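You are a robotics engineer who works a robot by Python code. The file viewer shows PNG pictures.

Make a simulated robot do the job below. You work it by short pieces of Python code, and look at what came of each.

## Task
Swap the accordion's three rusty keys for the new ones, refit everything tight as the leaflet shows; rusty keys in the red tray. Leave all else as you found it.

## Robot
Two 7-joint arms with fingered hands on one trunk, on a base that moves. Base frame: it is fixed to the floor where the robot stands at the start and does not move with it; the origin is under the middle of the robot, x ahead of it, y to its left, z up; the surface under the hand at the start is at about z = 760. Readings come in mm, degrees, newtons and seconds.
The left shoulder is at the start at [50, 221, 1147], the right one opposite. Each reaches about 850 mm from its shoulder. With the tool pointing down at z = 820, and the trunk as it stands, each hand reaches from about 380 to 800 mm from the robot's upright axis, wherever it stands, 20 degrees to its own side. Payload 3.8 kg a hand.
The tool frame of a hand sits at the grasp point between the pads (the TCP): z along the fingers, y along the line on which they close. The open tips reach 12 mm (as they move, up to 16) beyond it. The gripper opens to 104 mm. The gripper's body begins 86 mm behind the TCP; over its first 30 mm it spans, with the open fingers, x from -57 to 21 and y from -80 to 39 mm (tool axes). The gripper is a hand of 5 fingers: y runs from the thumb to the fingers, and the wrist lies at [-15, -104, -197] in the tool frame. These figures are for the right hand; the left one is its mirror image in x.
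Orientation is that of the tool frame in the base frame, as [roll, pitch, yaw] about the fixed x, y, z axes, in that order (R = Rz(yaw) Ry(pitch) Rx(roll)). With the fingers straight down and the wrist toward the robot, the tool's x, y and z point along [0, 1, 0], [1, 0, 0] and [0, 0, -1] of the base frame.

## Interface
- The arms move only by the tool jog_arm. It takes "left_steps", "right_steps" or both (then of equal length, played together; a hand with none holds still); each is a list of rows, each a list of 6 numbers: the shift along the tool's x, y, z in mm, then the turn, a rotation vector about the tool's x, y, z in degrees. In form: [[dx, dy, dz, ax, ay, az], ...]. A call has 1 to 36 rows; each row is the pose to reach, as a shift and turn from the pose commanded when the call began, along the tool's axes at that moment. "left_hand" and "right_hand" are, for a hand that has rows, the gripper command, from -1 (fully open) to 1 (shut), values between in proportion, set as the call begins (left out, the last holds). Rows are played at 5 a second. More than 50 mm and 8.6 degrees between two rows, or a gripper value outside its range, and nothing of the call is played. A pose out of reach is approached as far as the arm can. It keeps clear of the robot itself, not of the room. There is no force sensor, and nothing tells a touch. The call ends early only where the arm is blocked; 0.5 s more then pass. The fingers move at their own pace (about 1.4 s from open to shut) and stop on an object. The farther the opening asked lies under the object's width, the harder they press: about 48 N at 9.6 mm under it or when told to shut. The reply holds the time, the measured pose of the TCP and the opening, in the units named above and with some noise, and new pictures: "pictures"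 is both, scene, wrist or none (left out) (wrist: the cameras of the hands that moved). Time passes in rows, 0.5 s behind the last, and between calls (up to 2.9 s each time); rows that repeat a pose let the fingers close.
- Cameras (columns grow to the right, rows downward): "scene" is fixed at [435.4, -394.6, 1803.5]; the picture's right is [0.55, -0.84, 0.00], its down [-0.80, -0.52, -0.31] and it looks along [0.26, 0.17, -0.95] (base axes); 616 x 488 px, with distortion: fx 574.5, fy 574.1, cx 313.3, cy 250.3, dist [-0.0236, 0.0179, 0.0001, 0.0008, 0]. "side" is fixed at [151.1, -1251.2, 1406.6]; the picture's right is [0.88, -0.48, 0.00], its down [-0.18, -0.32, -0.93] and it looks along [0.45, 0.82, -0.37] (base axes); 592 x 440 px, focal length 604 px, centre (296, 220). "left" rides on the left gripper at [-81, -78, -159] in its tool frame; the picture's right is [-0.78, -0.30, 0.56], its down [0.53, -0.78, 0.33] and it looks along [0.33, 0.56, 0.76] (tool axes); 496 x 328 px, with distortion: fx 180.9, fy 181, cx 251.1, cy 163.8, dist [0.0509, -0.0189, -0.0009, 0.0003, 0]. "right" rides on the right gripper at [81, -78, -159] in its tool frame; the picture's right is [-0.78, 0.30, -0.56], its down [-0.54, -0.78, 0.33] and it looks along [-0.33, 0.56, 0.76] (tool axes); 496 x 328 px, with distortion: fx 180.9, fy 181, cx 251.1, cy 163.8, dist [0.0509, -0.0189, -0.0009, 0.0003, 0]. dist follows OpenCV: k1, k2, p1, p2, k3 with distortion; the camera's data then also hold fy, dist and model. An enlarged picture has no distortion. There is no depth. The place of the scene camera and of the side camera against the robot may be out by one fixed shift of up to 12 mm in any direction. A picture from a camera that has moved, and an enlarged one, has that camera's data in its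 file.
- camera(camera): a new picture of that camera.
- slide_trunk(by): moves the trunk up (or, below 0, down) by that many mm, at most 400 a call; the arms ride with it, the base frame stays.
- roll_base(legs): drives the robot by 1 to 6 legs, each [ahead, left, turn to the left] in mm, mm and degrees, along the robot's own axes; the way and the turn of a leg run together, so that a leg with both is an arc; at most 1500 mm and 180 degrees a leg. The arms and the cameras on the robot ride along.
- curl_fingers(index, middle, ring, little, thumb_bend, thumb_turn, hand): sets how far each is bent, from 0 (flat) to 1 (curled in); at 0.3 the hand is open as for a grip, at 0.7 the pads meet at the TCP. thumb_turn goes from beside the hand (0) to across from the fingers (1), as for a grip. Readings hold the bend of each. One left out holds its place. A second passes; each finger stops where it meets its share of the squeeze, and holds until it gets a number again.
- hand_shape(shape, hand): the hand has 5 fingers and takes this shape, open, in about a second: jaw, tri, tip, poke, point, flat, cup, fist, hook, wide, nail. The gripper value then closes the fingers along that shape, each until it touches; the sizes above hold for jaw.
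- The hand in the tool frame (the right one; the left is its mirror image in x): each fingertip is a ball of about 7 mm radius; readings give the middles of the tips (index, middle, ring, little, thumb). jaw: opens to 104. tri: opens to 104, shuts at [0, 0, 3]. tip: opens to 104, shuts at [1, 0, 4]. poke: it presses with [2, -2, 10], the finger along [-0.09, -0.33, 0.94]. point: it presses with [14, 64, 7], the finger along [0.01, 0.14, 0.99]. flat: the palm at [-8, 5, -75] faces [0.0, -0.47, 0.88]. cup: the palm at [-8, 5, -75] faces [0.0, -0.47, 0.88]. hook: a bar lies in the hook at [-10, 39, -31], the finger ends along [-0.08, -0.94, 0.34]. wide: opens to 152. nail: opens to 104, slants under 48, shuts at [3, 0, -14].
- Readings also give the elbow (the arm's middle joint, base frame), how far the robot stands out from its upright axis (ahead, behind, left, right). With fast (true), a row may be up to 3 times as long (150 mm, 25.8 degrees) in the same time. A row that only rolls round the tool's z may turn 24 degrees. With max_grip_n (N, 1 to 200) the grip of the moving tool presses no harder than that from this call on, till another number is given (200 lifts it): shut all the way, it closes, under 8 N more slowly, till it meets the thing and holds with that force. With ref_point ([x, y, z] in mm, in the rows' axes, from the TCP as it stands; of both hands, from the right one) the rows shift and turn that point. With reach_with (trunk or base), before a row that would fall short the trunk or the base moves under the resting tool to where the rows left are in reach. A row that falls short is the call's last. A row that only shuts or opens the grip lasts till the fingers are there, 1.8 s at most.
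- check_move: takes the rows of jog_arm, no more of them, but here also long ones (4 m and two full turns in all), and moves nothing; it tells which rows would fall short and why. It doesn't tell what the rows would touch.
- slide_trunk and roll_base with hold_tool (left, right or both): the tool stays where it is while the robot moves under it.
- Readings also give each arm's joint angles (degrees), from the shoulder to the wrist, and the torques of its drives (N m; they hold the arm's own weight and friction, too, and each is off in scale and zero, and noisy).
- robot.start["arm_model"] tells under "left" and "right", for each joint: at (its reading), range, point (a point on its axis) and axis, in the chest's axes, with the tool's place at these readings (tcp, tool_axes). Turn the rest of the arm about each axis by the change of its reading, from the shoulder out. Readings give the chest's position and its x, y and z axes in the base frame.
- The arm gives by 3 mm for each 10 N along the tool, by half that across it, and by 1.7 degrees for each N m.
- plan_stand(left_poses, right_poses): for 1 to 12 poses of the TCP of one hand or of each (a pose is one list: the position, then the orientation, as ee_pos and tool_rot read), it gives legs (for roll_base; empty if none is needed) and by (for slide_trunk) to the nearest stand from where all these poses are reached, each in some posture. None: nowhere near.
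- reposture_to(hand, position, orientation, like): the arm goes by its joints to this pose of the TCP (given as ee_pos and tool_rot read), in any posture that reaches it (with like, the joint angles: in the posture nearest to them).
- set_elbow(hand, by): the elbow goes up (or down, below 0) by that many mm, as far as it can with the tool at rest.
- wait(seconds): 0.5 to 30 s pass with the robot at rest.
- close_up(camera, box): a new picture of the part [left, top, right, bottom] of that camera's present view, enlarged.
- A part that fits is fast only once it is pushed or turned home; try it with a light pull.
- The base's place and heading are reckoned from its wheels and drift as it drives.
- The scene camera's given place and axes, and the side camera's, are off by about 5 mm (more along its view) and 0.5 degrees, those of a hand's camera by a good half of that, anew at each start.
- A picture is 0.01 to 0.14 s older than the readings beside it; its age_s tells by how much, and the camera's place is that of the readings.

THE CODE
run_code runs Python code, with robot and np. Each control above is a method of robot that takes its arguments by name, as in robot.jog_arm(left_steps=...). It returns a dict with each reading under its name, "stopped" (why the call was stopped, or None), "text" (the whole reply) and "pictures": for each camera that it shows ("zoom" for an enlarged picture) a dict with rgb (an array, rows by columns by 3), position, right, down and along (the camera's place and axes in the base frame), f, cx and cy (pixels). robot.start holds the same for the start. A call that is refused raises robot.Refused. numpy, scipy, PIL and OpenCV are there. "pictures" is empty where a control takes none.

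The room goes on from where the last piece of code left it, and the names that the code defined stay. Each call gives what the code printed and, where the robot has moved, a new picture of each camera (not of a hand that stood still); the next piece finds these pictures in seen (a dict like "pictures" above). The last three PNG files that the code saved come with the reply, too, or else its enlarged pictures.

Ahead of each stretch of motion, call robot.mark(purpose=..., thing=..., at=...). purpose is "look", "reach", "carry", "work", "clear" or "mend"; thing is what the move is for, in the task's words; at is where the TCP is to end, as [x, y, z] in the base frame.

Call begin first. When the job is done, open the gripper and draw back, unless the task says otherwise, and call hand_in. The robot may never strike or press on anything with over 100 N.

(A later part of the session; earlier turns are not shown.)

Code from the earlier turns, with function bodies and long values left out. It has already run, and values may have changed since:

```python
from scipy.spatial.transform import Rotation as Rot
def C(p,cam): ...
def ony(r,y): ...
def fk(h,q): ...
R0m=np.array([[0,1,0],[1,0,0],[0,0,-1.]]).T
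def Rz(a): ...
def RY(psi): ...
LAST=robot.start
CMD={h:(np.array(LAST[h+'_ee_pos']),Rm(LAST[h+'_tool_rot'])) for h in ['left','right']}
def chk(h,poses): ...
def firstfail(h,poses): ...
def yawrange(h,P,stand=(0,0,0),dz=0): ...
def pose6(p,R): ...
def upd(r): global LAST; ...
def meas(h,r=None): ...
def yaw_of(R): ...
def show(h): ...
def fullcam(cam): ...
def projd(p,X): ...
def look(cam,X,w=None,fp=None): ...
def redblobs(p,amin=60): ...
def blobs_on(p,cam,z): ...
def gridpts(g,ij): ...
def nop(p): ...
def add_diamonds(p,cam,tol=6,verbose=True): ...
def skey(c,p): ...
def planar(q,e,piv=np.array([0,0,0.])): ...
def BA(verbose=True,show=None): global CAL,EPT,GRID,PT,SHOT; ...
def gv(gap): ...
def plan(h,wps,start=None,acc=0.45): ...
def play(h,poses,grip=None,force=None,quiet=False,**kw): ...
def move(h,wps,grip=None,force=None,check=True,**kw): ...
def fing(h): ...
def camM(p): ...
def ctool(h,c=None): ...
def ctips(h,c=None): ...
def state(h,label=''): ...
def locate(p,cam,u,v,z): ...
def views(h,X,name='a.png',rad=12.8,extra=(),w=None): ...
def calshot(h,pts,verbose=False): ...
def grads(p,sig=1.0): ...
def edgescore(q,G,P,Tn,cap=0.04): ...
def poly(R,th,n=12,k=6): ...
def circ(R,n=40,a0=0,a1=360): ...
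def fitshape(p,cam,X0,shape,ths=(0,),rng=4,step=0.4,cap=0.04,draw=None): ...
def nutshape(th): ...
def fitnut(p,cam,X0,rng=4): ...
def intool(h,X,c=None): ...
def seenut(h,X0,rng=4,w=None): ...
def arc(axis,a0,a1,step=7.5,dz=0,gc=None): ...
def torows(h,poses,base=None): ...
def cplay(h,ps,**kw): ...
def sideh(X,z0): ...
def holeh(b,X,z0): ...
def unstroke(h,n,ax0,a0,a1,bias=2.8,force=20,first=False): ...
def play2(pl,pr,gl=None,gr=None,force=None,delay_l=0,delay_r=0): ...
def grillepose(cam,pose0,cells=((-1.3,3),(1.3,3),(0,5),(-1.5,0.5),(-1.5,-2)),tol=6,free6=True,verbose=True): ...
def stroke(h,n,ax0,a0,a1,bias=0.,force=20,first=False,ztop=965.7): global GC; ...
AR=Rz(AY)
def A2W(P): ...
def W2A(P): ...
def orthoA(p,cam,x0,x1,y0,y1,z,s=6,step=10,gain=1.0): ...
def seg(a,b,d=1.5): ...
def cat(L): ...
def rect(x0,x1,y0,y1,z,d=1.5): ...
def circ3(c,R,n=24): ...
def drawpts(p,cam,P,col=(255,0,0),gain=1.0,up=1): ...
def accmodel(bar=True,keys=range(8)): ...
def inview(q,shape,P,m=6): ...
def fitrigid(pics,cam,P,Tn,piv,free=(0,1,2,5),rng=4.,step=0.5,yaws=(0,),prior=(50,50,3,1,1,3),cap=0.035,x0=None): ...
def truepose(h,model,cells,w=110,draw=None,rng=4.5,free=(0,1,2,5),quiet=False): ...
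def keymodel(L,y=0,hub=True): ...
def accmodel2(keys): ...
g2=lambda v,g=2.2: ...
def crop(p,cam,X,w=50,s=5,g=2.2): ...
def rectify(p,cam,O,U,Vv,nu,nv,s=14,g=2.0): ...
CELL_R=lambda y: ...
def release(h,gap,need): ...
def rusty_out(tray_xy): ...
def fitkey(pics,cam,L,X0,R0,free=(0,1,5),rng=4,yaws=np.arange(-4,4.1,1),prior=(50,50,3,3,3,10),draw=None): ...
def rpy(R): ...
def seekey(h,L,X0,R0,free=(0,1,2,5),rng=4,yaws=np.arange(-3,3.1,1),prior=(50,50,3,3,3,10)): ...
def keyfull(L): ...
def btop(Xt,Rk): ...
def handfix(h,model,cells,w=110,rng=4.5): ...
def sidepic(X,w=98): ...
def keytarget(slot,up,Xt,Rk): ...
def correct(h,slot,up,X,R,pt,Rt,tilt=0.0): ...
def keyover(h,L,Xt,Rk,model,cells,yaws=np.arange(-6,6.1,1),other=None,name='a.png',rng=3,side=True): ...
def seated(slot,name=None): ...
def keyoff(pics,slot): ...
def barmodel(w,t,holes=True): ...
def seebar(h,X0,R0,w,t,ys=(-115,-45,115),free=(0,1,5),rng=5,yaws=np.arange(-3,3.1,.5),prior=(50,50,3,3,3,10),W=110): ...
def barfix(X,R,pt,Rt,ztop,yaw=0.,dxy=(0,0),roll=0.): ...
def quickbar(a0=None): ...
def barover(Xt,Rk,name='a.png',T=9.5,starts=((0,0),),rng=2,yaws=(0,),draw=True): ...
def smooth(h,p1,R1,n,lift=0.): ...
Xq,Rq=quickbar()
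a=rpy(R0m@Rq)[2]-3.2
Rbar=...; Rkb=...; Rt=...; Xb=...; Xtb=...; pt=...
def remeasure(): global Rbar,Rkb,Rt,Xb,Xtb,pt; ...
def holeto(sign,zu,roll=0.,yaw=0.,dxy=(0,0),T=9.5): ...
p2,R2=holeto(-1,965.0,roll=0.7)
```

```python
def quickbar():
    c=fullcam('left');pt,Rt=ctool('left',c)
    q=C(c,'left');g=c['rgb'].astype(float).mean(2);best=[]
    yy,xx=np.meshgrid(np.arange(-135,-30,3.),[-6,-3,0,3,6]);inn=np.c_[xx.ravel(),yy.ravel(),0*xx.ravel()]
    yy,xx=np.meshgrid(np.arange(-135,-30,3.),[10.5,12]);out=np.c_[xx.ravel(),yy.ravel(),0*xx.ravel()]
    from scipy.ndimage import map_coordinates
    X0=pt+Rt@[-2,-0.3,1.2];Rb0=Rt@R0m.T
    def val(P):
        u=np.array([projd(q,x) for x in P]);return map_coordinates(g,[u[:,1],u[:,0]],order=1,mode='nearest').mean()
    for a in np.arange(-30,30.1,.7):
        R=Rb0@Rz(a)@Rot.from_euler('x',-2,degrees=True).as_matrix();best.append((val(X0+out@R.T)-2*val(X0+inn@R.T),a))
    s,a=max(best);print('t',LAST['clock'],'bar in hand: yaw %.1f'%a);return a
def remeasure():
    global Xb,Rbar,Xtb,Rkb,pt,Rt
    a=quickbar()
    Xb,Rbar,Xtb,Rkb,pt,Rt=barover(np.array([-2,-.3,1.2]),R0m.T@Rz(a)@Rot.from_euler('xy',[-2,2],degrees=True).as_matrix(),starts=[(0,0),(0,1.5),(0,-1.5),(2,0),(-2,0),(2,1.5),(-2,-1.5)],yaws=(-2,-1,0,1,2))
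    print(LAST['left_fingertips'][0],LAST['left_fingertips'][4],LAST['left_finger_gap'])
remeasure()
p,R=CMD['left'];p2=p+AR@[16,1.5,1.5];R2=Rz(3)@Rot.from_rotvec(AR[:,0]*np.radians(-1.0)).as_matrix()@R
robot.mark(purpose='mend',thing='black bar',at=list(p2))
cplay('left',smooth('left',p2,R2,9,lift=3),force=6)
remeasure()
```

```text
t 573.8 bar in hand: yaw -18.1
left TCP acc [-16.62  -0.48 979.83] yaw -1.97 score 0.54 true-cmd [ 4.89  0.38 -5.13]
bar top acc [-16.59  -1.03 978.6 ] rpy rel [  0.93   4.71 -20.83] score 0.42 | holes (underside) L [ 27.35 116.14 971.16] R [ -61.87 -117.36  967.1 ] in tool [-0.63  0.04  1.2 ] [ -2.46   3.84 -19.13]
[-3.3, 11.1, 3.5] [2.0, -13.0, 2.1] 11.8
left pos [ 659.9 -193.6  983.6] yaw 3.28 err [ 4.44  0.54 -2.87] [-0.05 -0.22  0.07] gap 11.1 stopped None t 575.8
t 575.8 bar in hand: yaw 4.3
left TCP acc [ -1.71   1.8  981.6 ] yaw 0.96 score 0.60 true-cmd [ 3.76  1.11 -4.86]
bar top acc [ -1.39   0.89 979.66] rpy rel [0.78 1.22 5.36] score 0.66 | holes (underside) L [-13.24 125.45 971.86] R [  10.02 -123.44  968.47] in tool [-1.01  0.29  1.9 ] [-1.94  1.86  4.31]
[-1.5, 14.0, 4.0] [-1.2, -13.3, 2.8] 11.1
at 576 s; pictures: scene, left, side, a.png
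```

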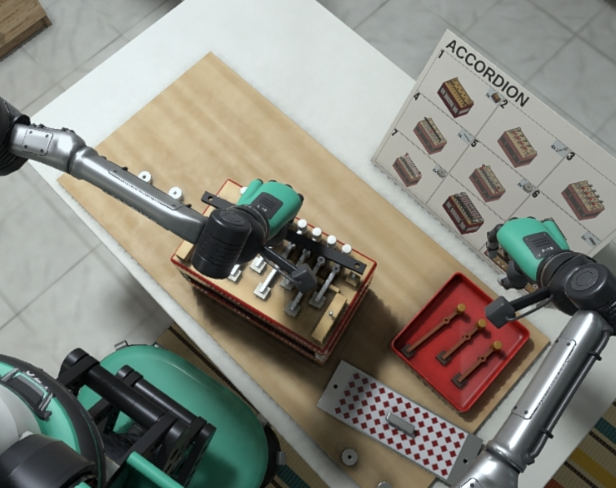

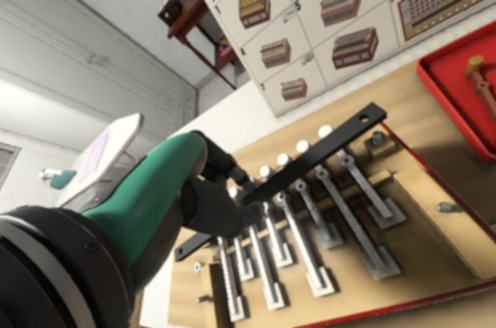

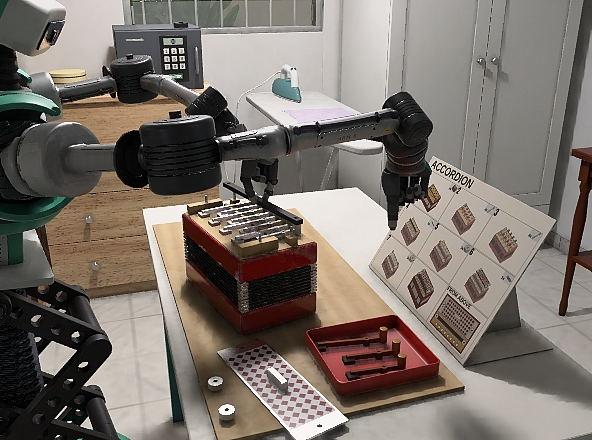

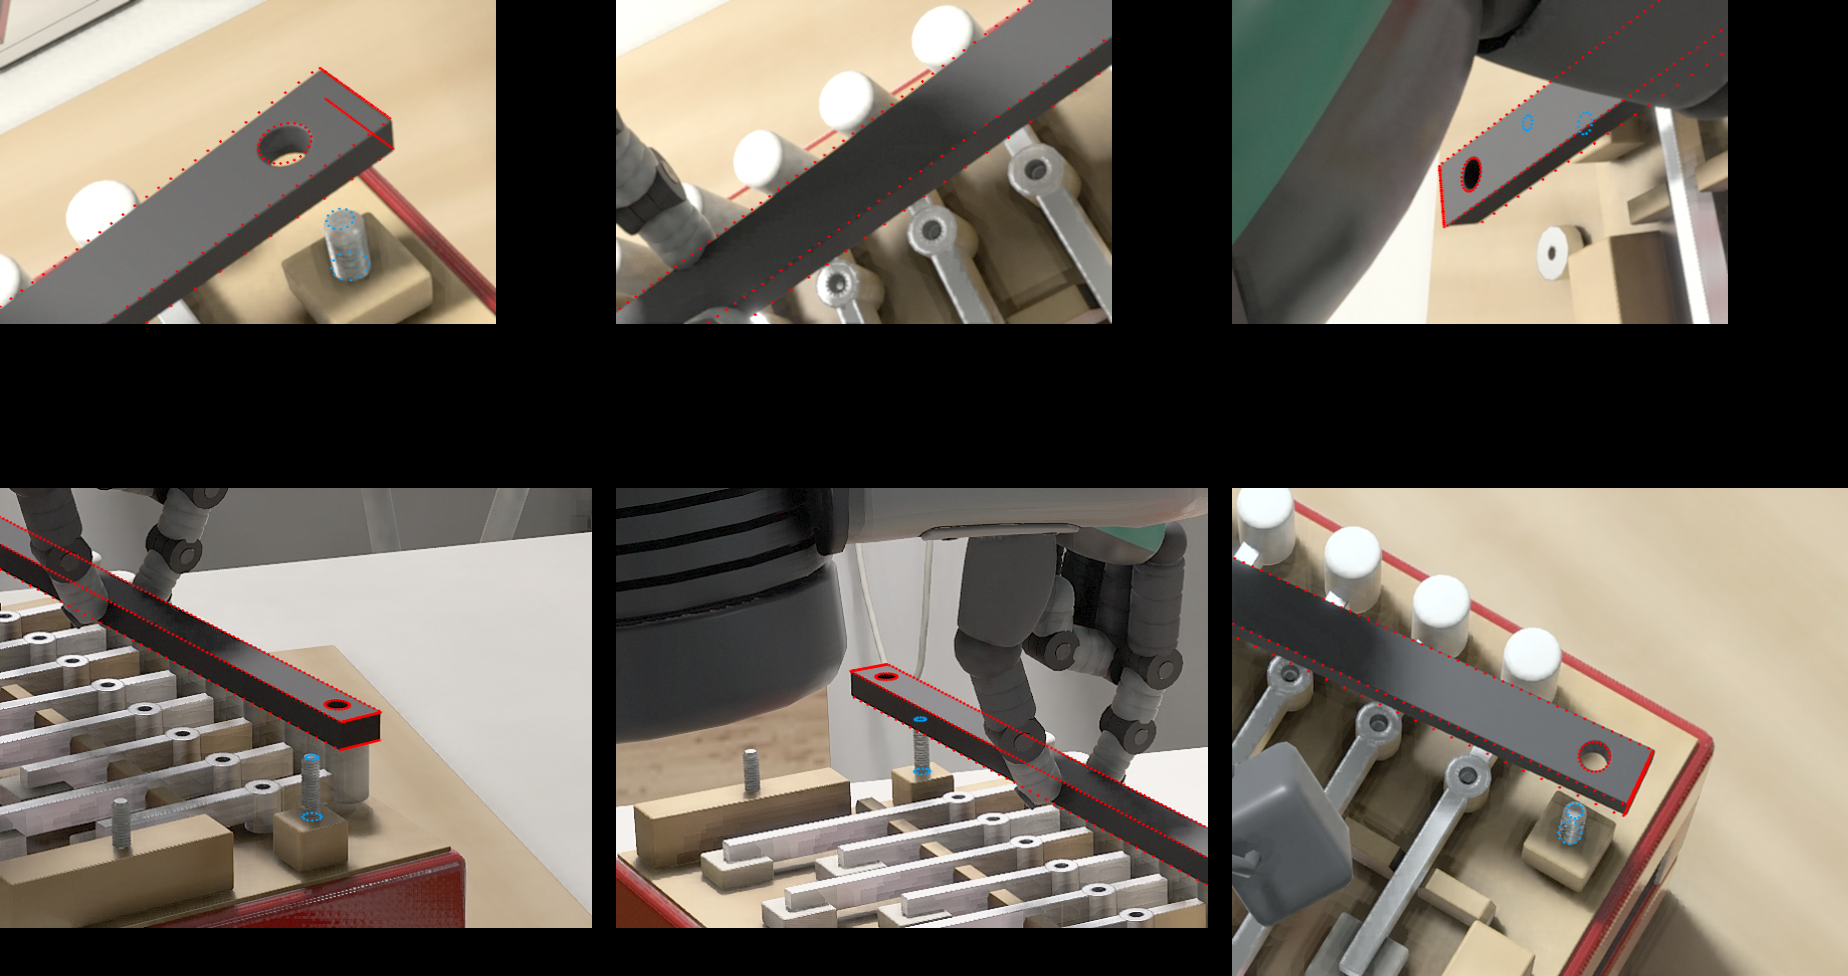

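```python
a=rpy(AR.T@Rbar)
p2,R2=holeto(-1,965.0,roll=0.2,yaw=-a[2])
robot.mark(purpose='carry',thing='black bar',at=list(p2))
cplay('left',smooth('left',p2,R2,7))
remeasure()
```

```text
left pos [ 659.5 -194.7  980.9] yaw -1.82 err [ 2.27  0.42 -2.53] [-0.16 -0.22  0.33] gap 12.8 stopped None t 577.5
t 577.5 bar in hand: yaw 0.1
left TCP acc [ -0.26   0.2  978.18] yaw -4.02 score 0.55 true-cmd [ 3.51  0.55 -5.25]
bar top acc [  0.08  -0.09 976.64] rpy rel [ 0.89  3.66 -3.76] score 0.62 | holes (underside) L [  7.81 124.81 969.11] R [  -8.84 -124.61  965.21] in tool [-0.34  0.34  1.53] [-1.92  4.17  0.06]
[-1.5, 14.0, 4.0] [0.0, -14.4, 1.8] 12.8
at 577 s; pictures: scene, left, side, a.png
```

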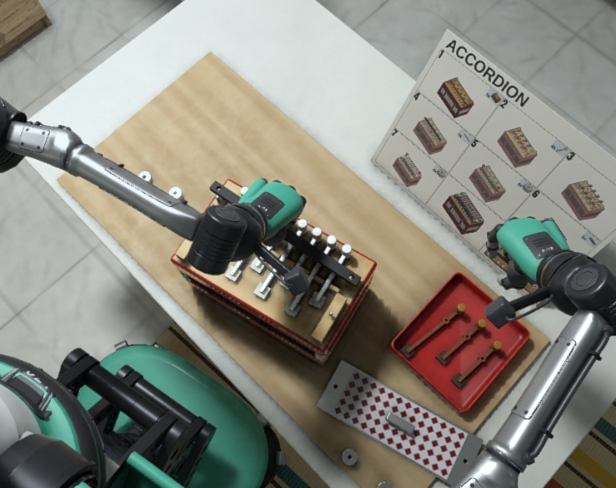

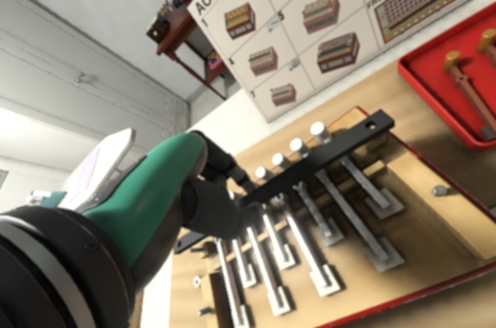

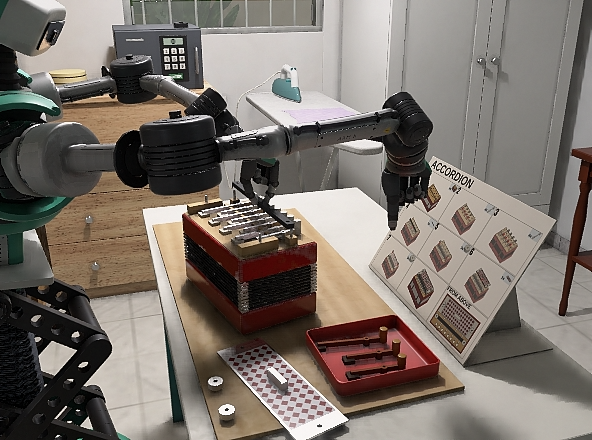

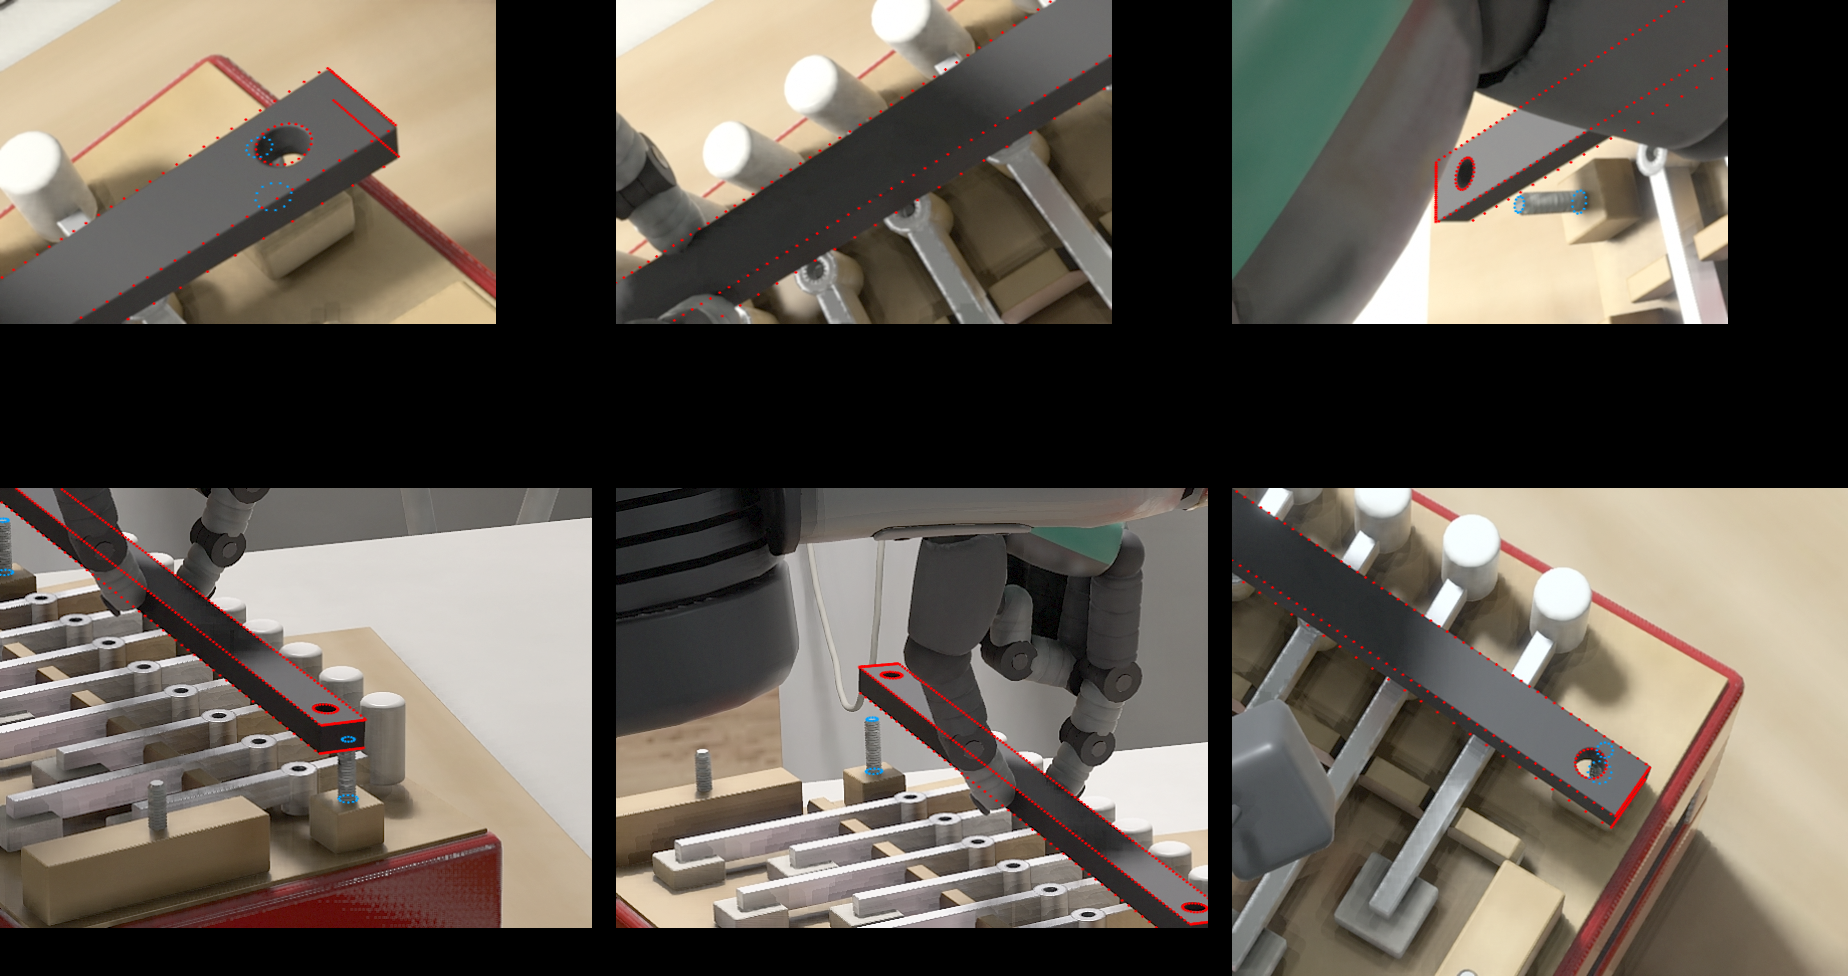

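```python
a=rpy(AR.T@Rbar)
p2,R2=holeto(-1,964.6,roll=0.1,yaw=-a[2])
robot.mark(purpose='carry',thing='black bar',at=list(p2))
cplay('left',smooth('left',p2,R2,6))
remeasure()
```

```text
left pos [ 659.2 -194.6  980.4] yaw 1.39 err [ 1.32  0.62 -2.63] [-0.16  0.06 -0.21] gap 12.8 stopped None t 579.0
t 579.0 bar in hand: yaw 0.1
left TCP acc [ -0.47   0.36 977.66] yaw -0.72 score 0.57 true-cmd [ 2.64  0.8  -5.38]
bar top acc [ -0.16   0.05 976.13] rpy rel [ 0.99  4.22 -0.48] score 0.62 | holes (underside) L [  0.35 125.19 968.8 ] R [  -2.06 -124.76  964.51] in tool [-0.38  0.31  1.51] [-1.88  4.37  0.02]
[-1.5, 14.0, 4.0] [0.0, -14.4, 1.8] 12.8
at 579 s; pictures: scene, left, side, a.png
```

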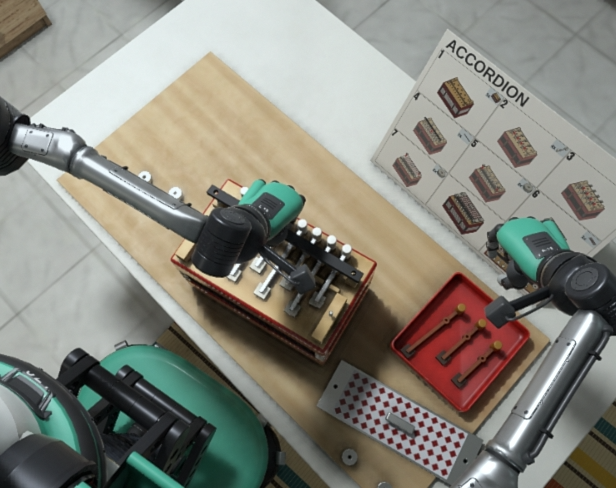

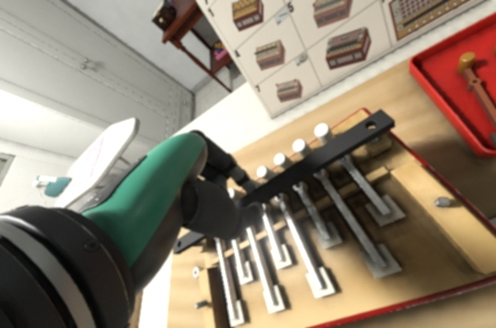

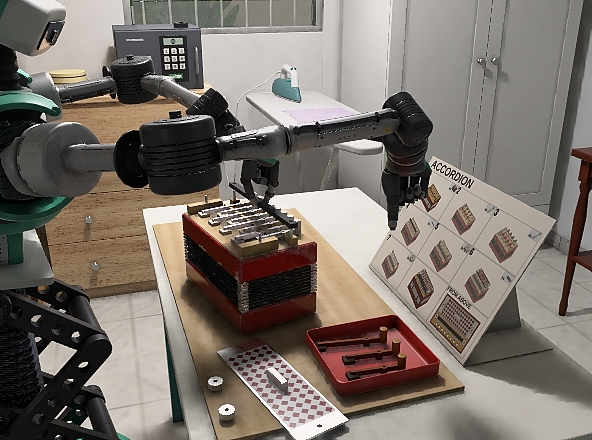

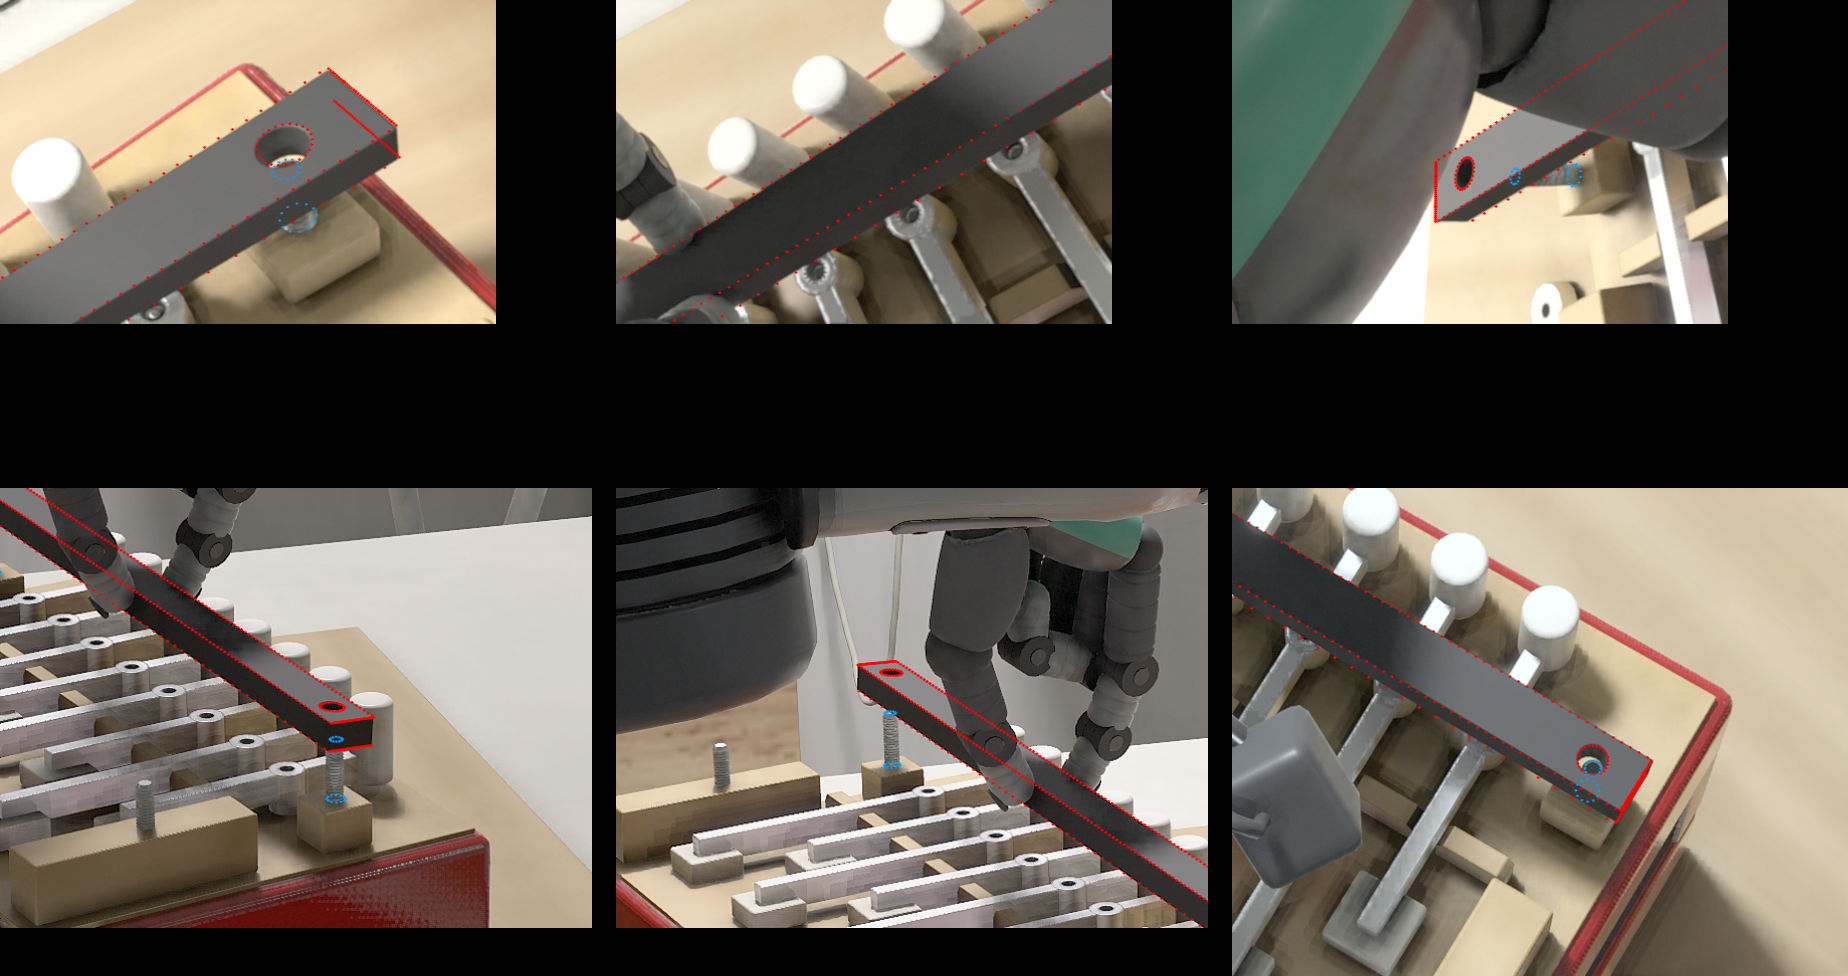

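```python
p2,R2=holeto(-1,964.5,yaw=0.55)
robot.mark(purpose='work',thing='black bar',at=list(p2+[0,0,-24]))
cplay('left',[(p2,R2),(p2+[0,0,-0.7],R2),(p2+[0,0,-2.5],R2),(p2+[0,0,-4.8],R2)])
remeasure()
```

```text
left pos [ 662.1 -196.2  975.3] yaw 1.89 err [ 3.35 -0.79 -2.92] [-0.06  0.07 -0.26] gap 12.8 stopped None t 580.1
t 580.1 bar in hand: yaw -1.3
left TCP acc [  1.35  -0.23 972.58] yaw -0.25 score 0.56 true-cmd [ 3.61  0.49 -5.64]
bar top acc [  1.61  -0.22 971.31] rpy rel [ 1.48  4.21 -0.96] score 0.59 | holes (underside) L [  3.24 124.97 965.05] R [  -1.4  -124.9   958.62] in tool [-0.06  0.25  1.27] [-1.34  4.36 -0.92]
[-1.5, 14.0, 4.0] [0.0, -14.4, 1.8] 12.8
at 580 s; pictures: scene, left, side, a.png
```

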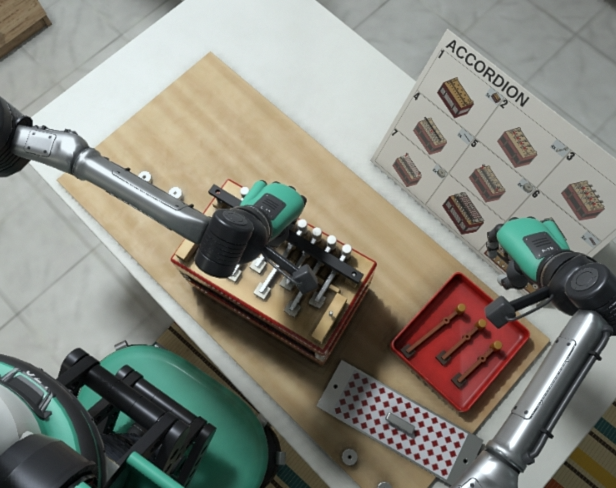

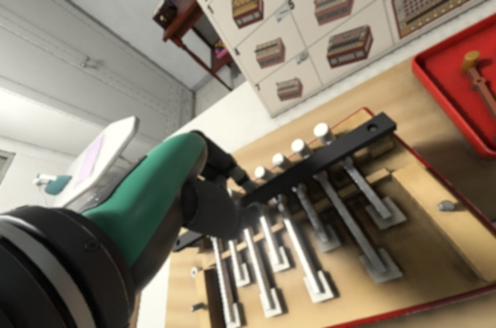

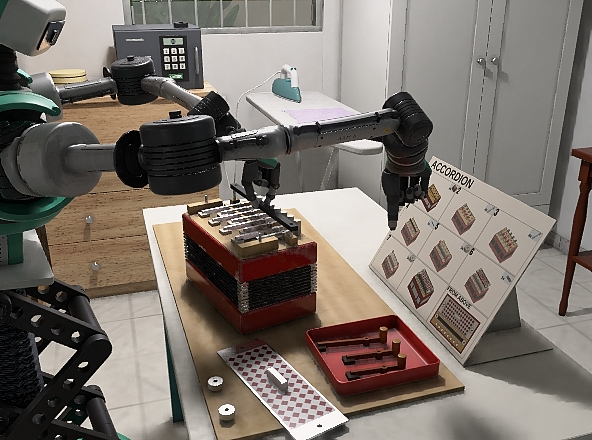

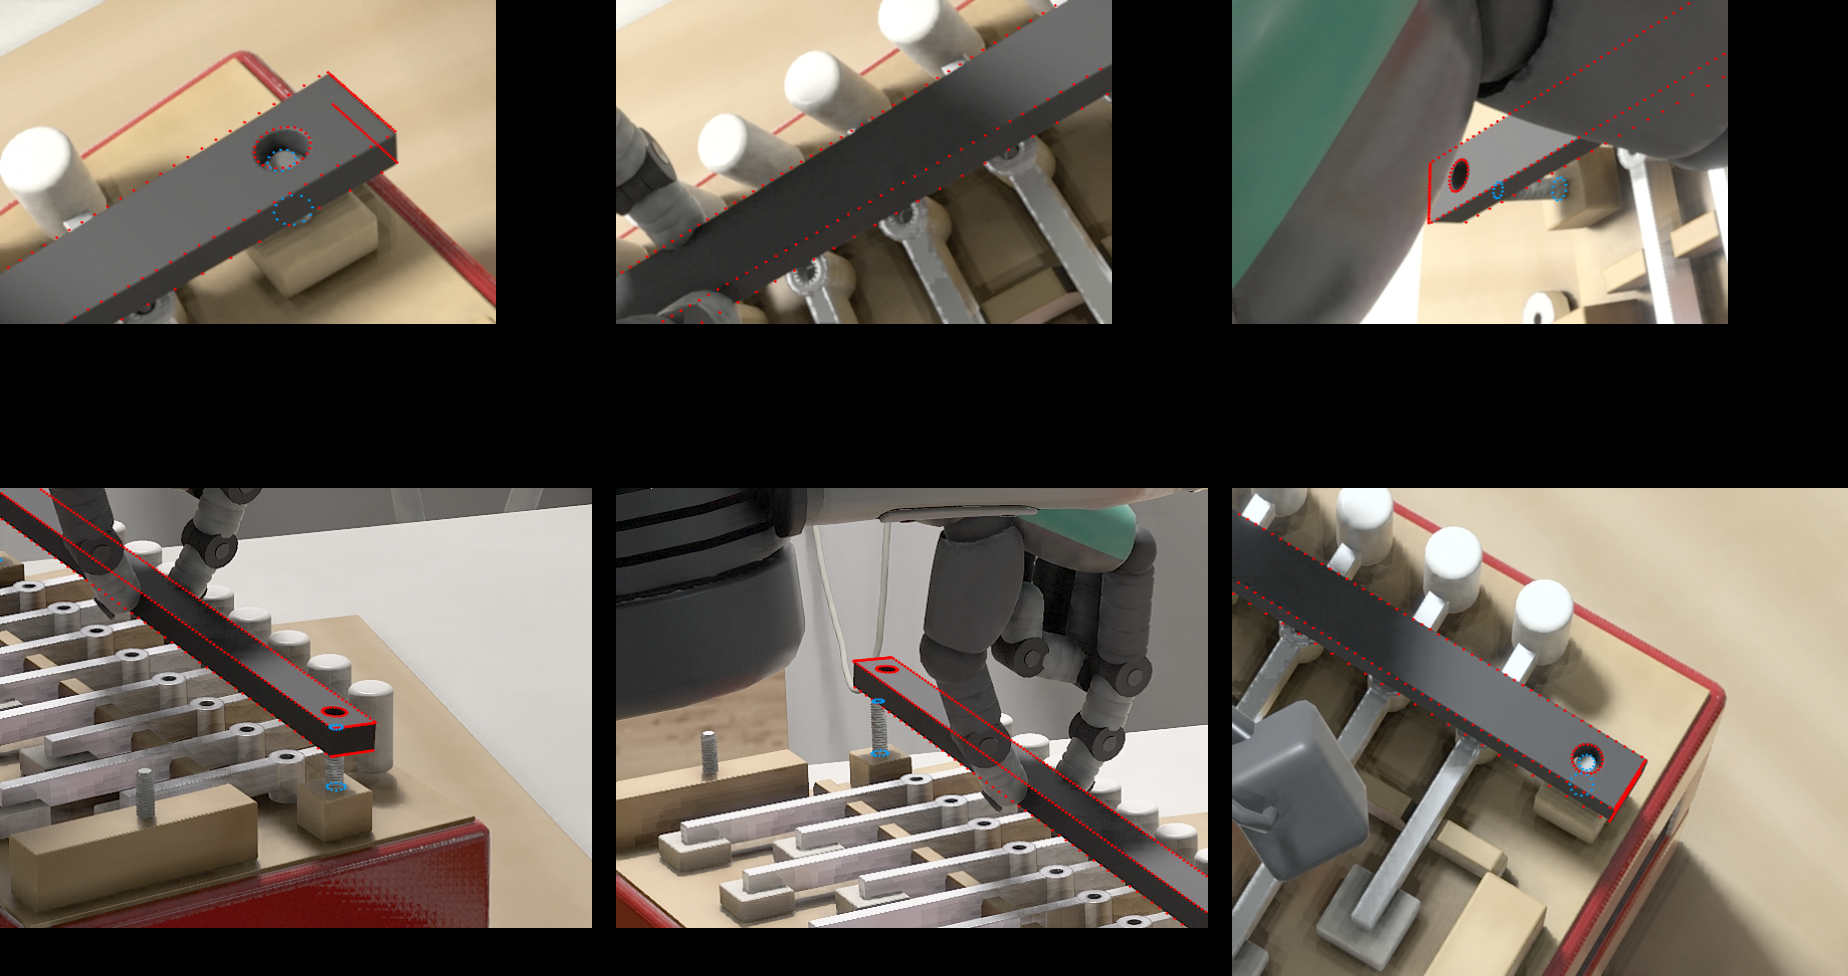

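```python
p,R=CMD['left'];p2=p+AR@[-1.2,0.1,-0.8];R2=Rz(0.9)@R
cplay('left',smooth('left',p2,R2,3))
remeasure()
```

```text
left pos [ 659.5 -196.   974.2] yaw 3.08 err [ 1.95 -0.64 -3.22] [-0.14 -0.24  0.03] gap 12.8 stopped None t 580.8
t 580.8 bar in hand: yaw -0.6
left TCP acc [ -0.04   0.35 972.17] yaw 0.75 score 0.56 true-cmd [ 3.39  0.95 -5.25]
bar top acc [  0.31   0.12 970.64] rpy rel [1.12 3.88 0.15] score 0.61 | holes (underside) L [ -0.5  125.28 963.61] R [  -0.16 -124.67  958.72] in tool [-0.3   0.34  1.52] [-1.63  4.25 -0.8 ]
[-1.5, 14.0, 4.0] [0.0, -14.4, 1.8] 12.8
at 581 s; pictures: scene, side, a.png
```

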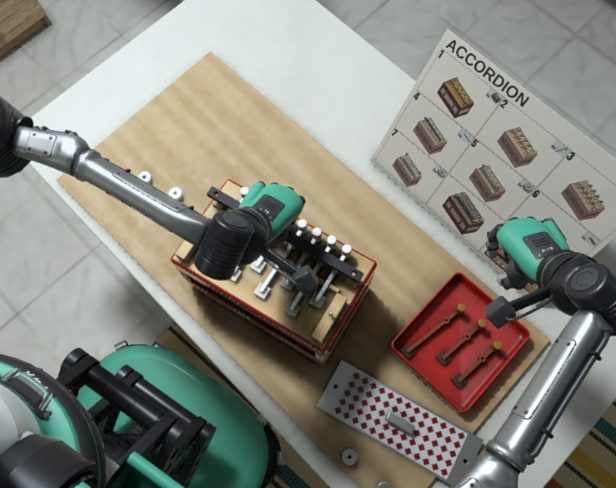

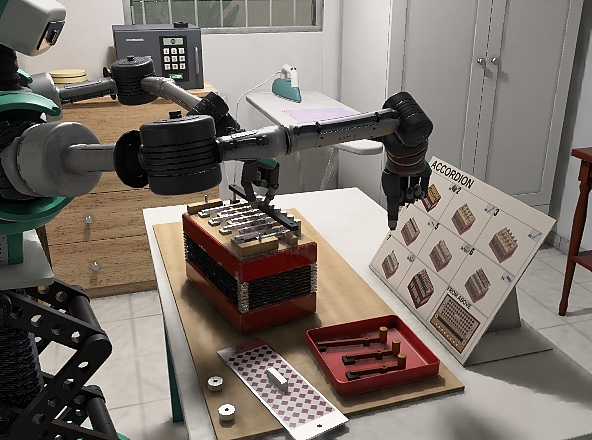

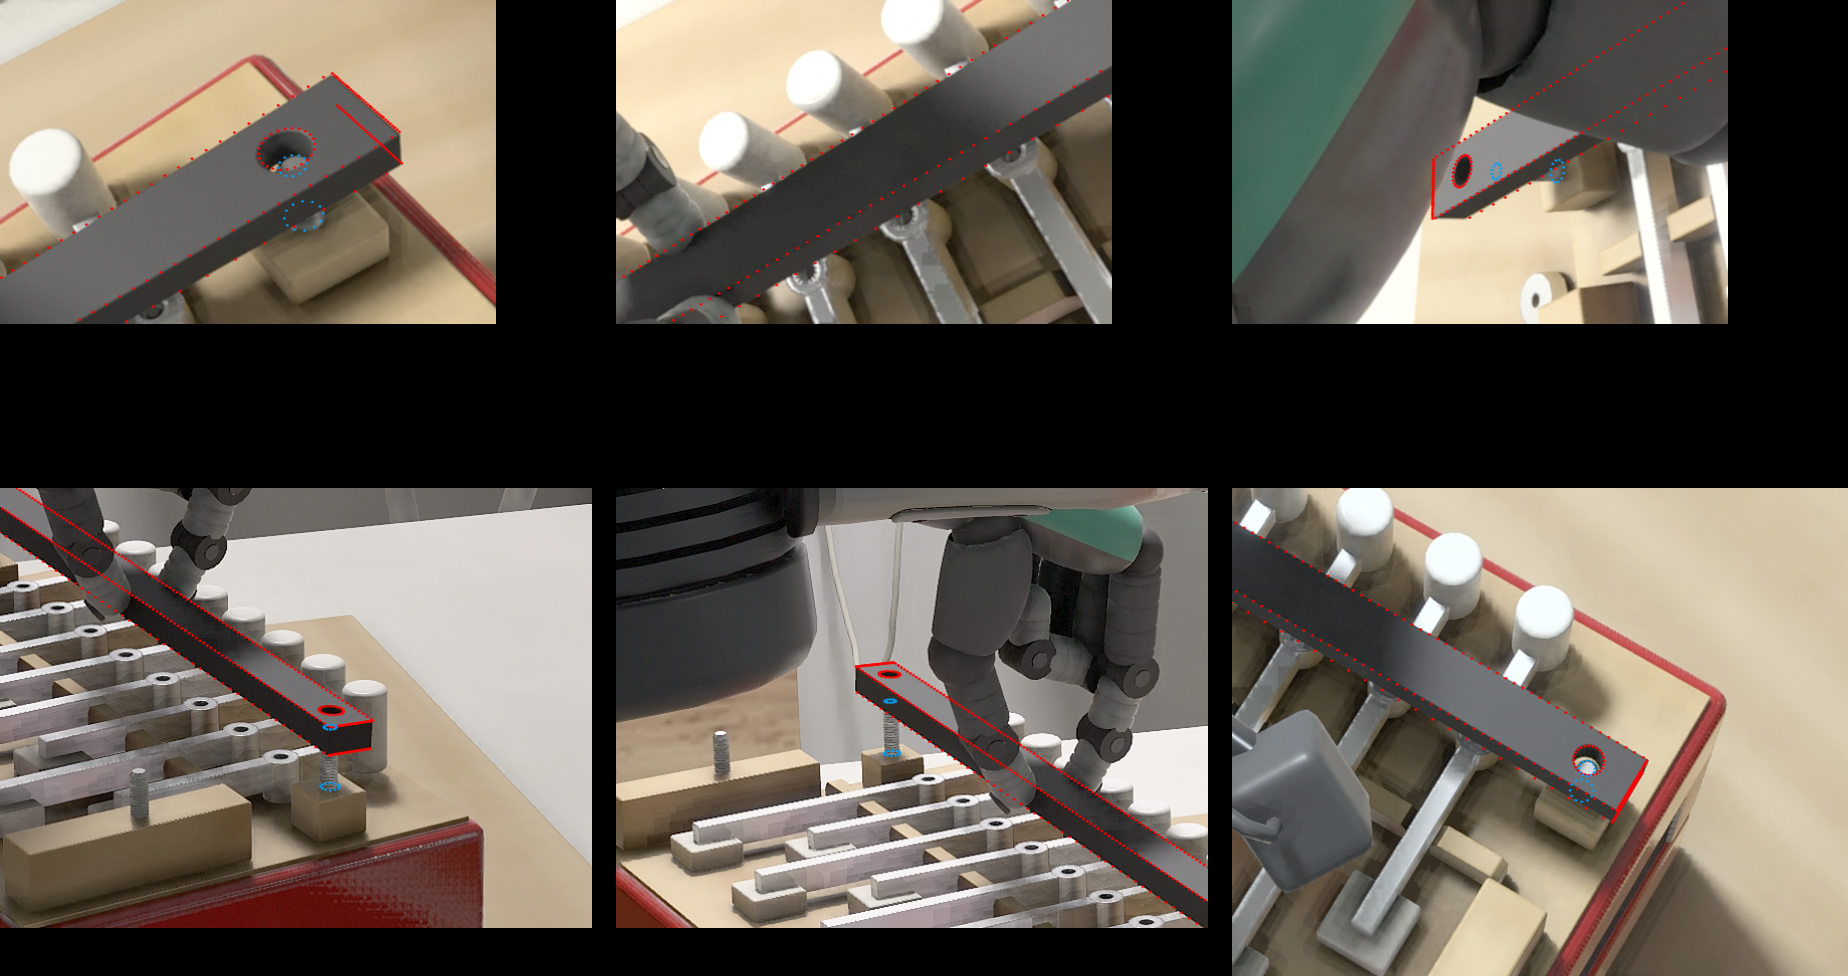

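```python
p,R=CMD['left'];R2=Rot.from_rotvec(AR[:,0]*np.radians(-0.9)).as_matrix()@R
move('left',[(p+[0,0,-3.5],R,2),(p+[0,0,-9.5],R2,3)])
remeasure()
```

```text
left pos [ 660.2 -195.4  964.5] yaw 2.89 err [ 2.65 -0.04 -3.42] [ 0.05 -0.14 -0.17] gap 12.8 stopped None t 582.3
t 582.3 bar in hand: yaw -2.0
left TCP acc [  0.03   0.52 962.81] yaw 0.66 score 0.55 true-cmd [ 3.47  1.13 -5.11]
bar top acc [  0.42   0.32 961.13] rpy rel [ 0.82  4.16 -0.07] score 0.58 | holes (underside) L [  0.   125.45 953.43] R [  -0.54 -124.53  949.88] in tool [-0.27  0.37  1.67] [-1.32  4.48 -0.89]
[-1.5, 14.0, 4.0] [0.0, -14.4, 1.8] 12.8
at 582 s; pictures: scene, left, side, a.png
```

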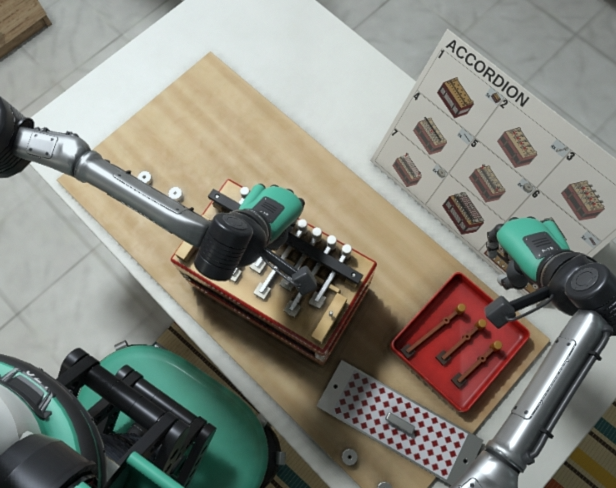

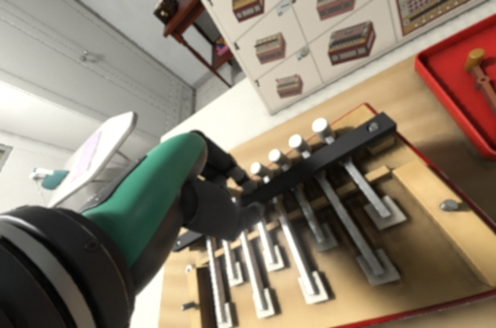

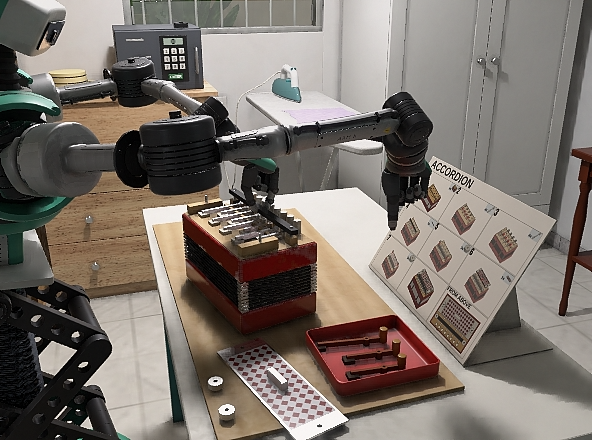

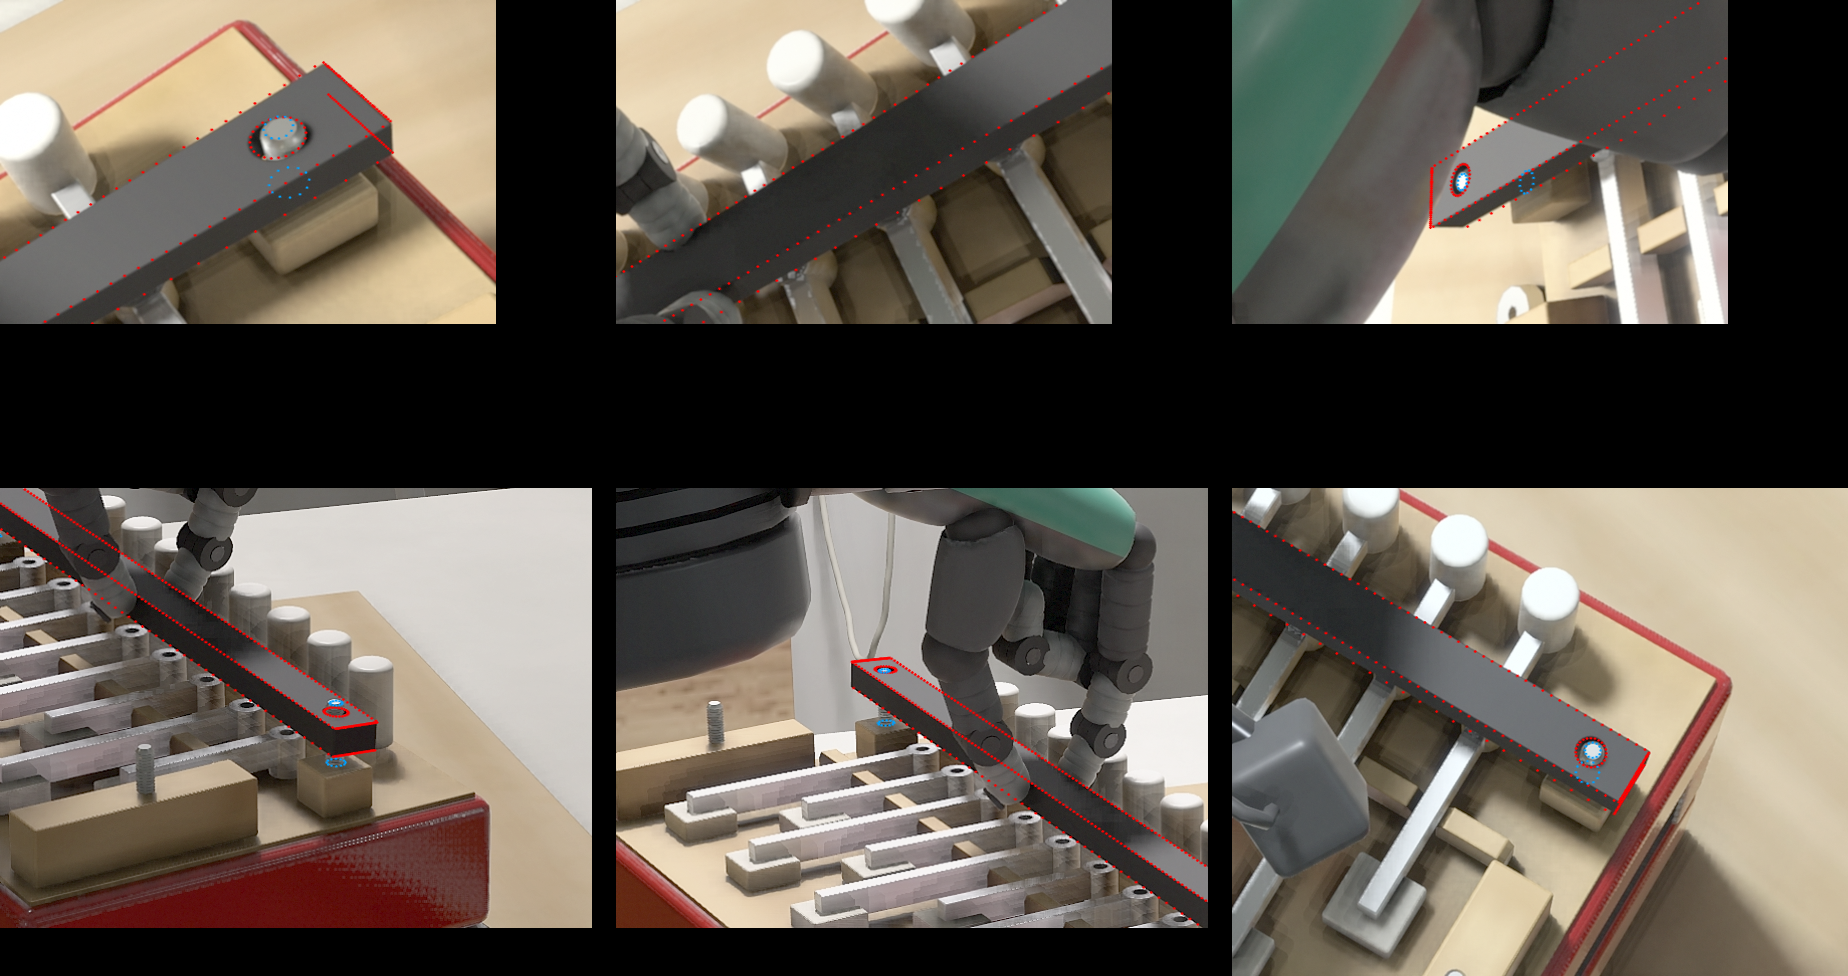

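```python
p,R=CMD['left']
move('left',[(p+[0,0,-10.6],R,3)])
Xb,Rbar,Xtb,Rkb,pt,Rt=barover(Xtb,Rkb,starts=[(0,0),(0,-.8)]);fing('left')
```

```text
left pos [ 659.7 -195.1  955.2] yaw 2.99 err [ 2.15  0.26 -2.12] [ 0.05 -0.14 -0.07] gap 13.3 stopped None t 583.5
left TCP acc [  0.4    0.33 953.22] yaw 0.70 score 0.55 true-cmd [ 3.84  0.95 -4.1 ]
bar top acc [  0.13  -0.32 951.91] rpy rel [-0.05  1.7  -0.31] score 0.53 | holes (underside) L [  0.51 124.67 942.3 ] R [  -0.81 -125.33  942.54] in tool [-0.69 -0.29  1.28] [-2.13  1.97 -1.08]
left tip tips [[-0.9, 12.2, 4.6], [7.4, -2.4, -59.2], [23.9, -4.0, -65.3], [37.0, -5.9, -70.4], [-0.2, -14.8, 2.4]] bend [0.66, 1.0, 1.0, 1.0, 0.64, 1.0] elbow [524.7, 128.5, 1173.3] q [103.8, 2.4, -95.8, 90.4, -120.9, 87.7, -87.7] tau [13.39, 0.39, 7.08, -1.19, -0.5, 0.12, -0.07]
at 583 s; pictures: scene, left, side, a.png
```

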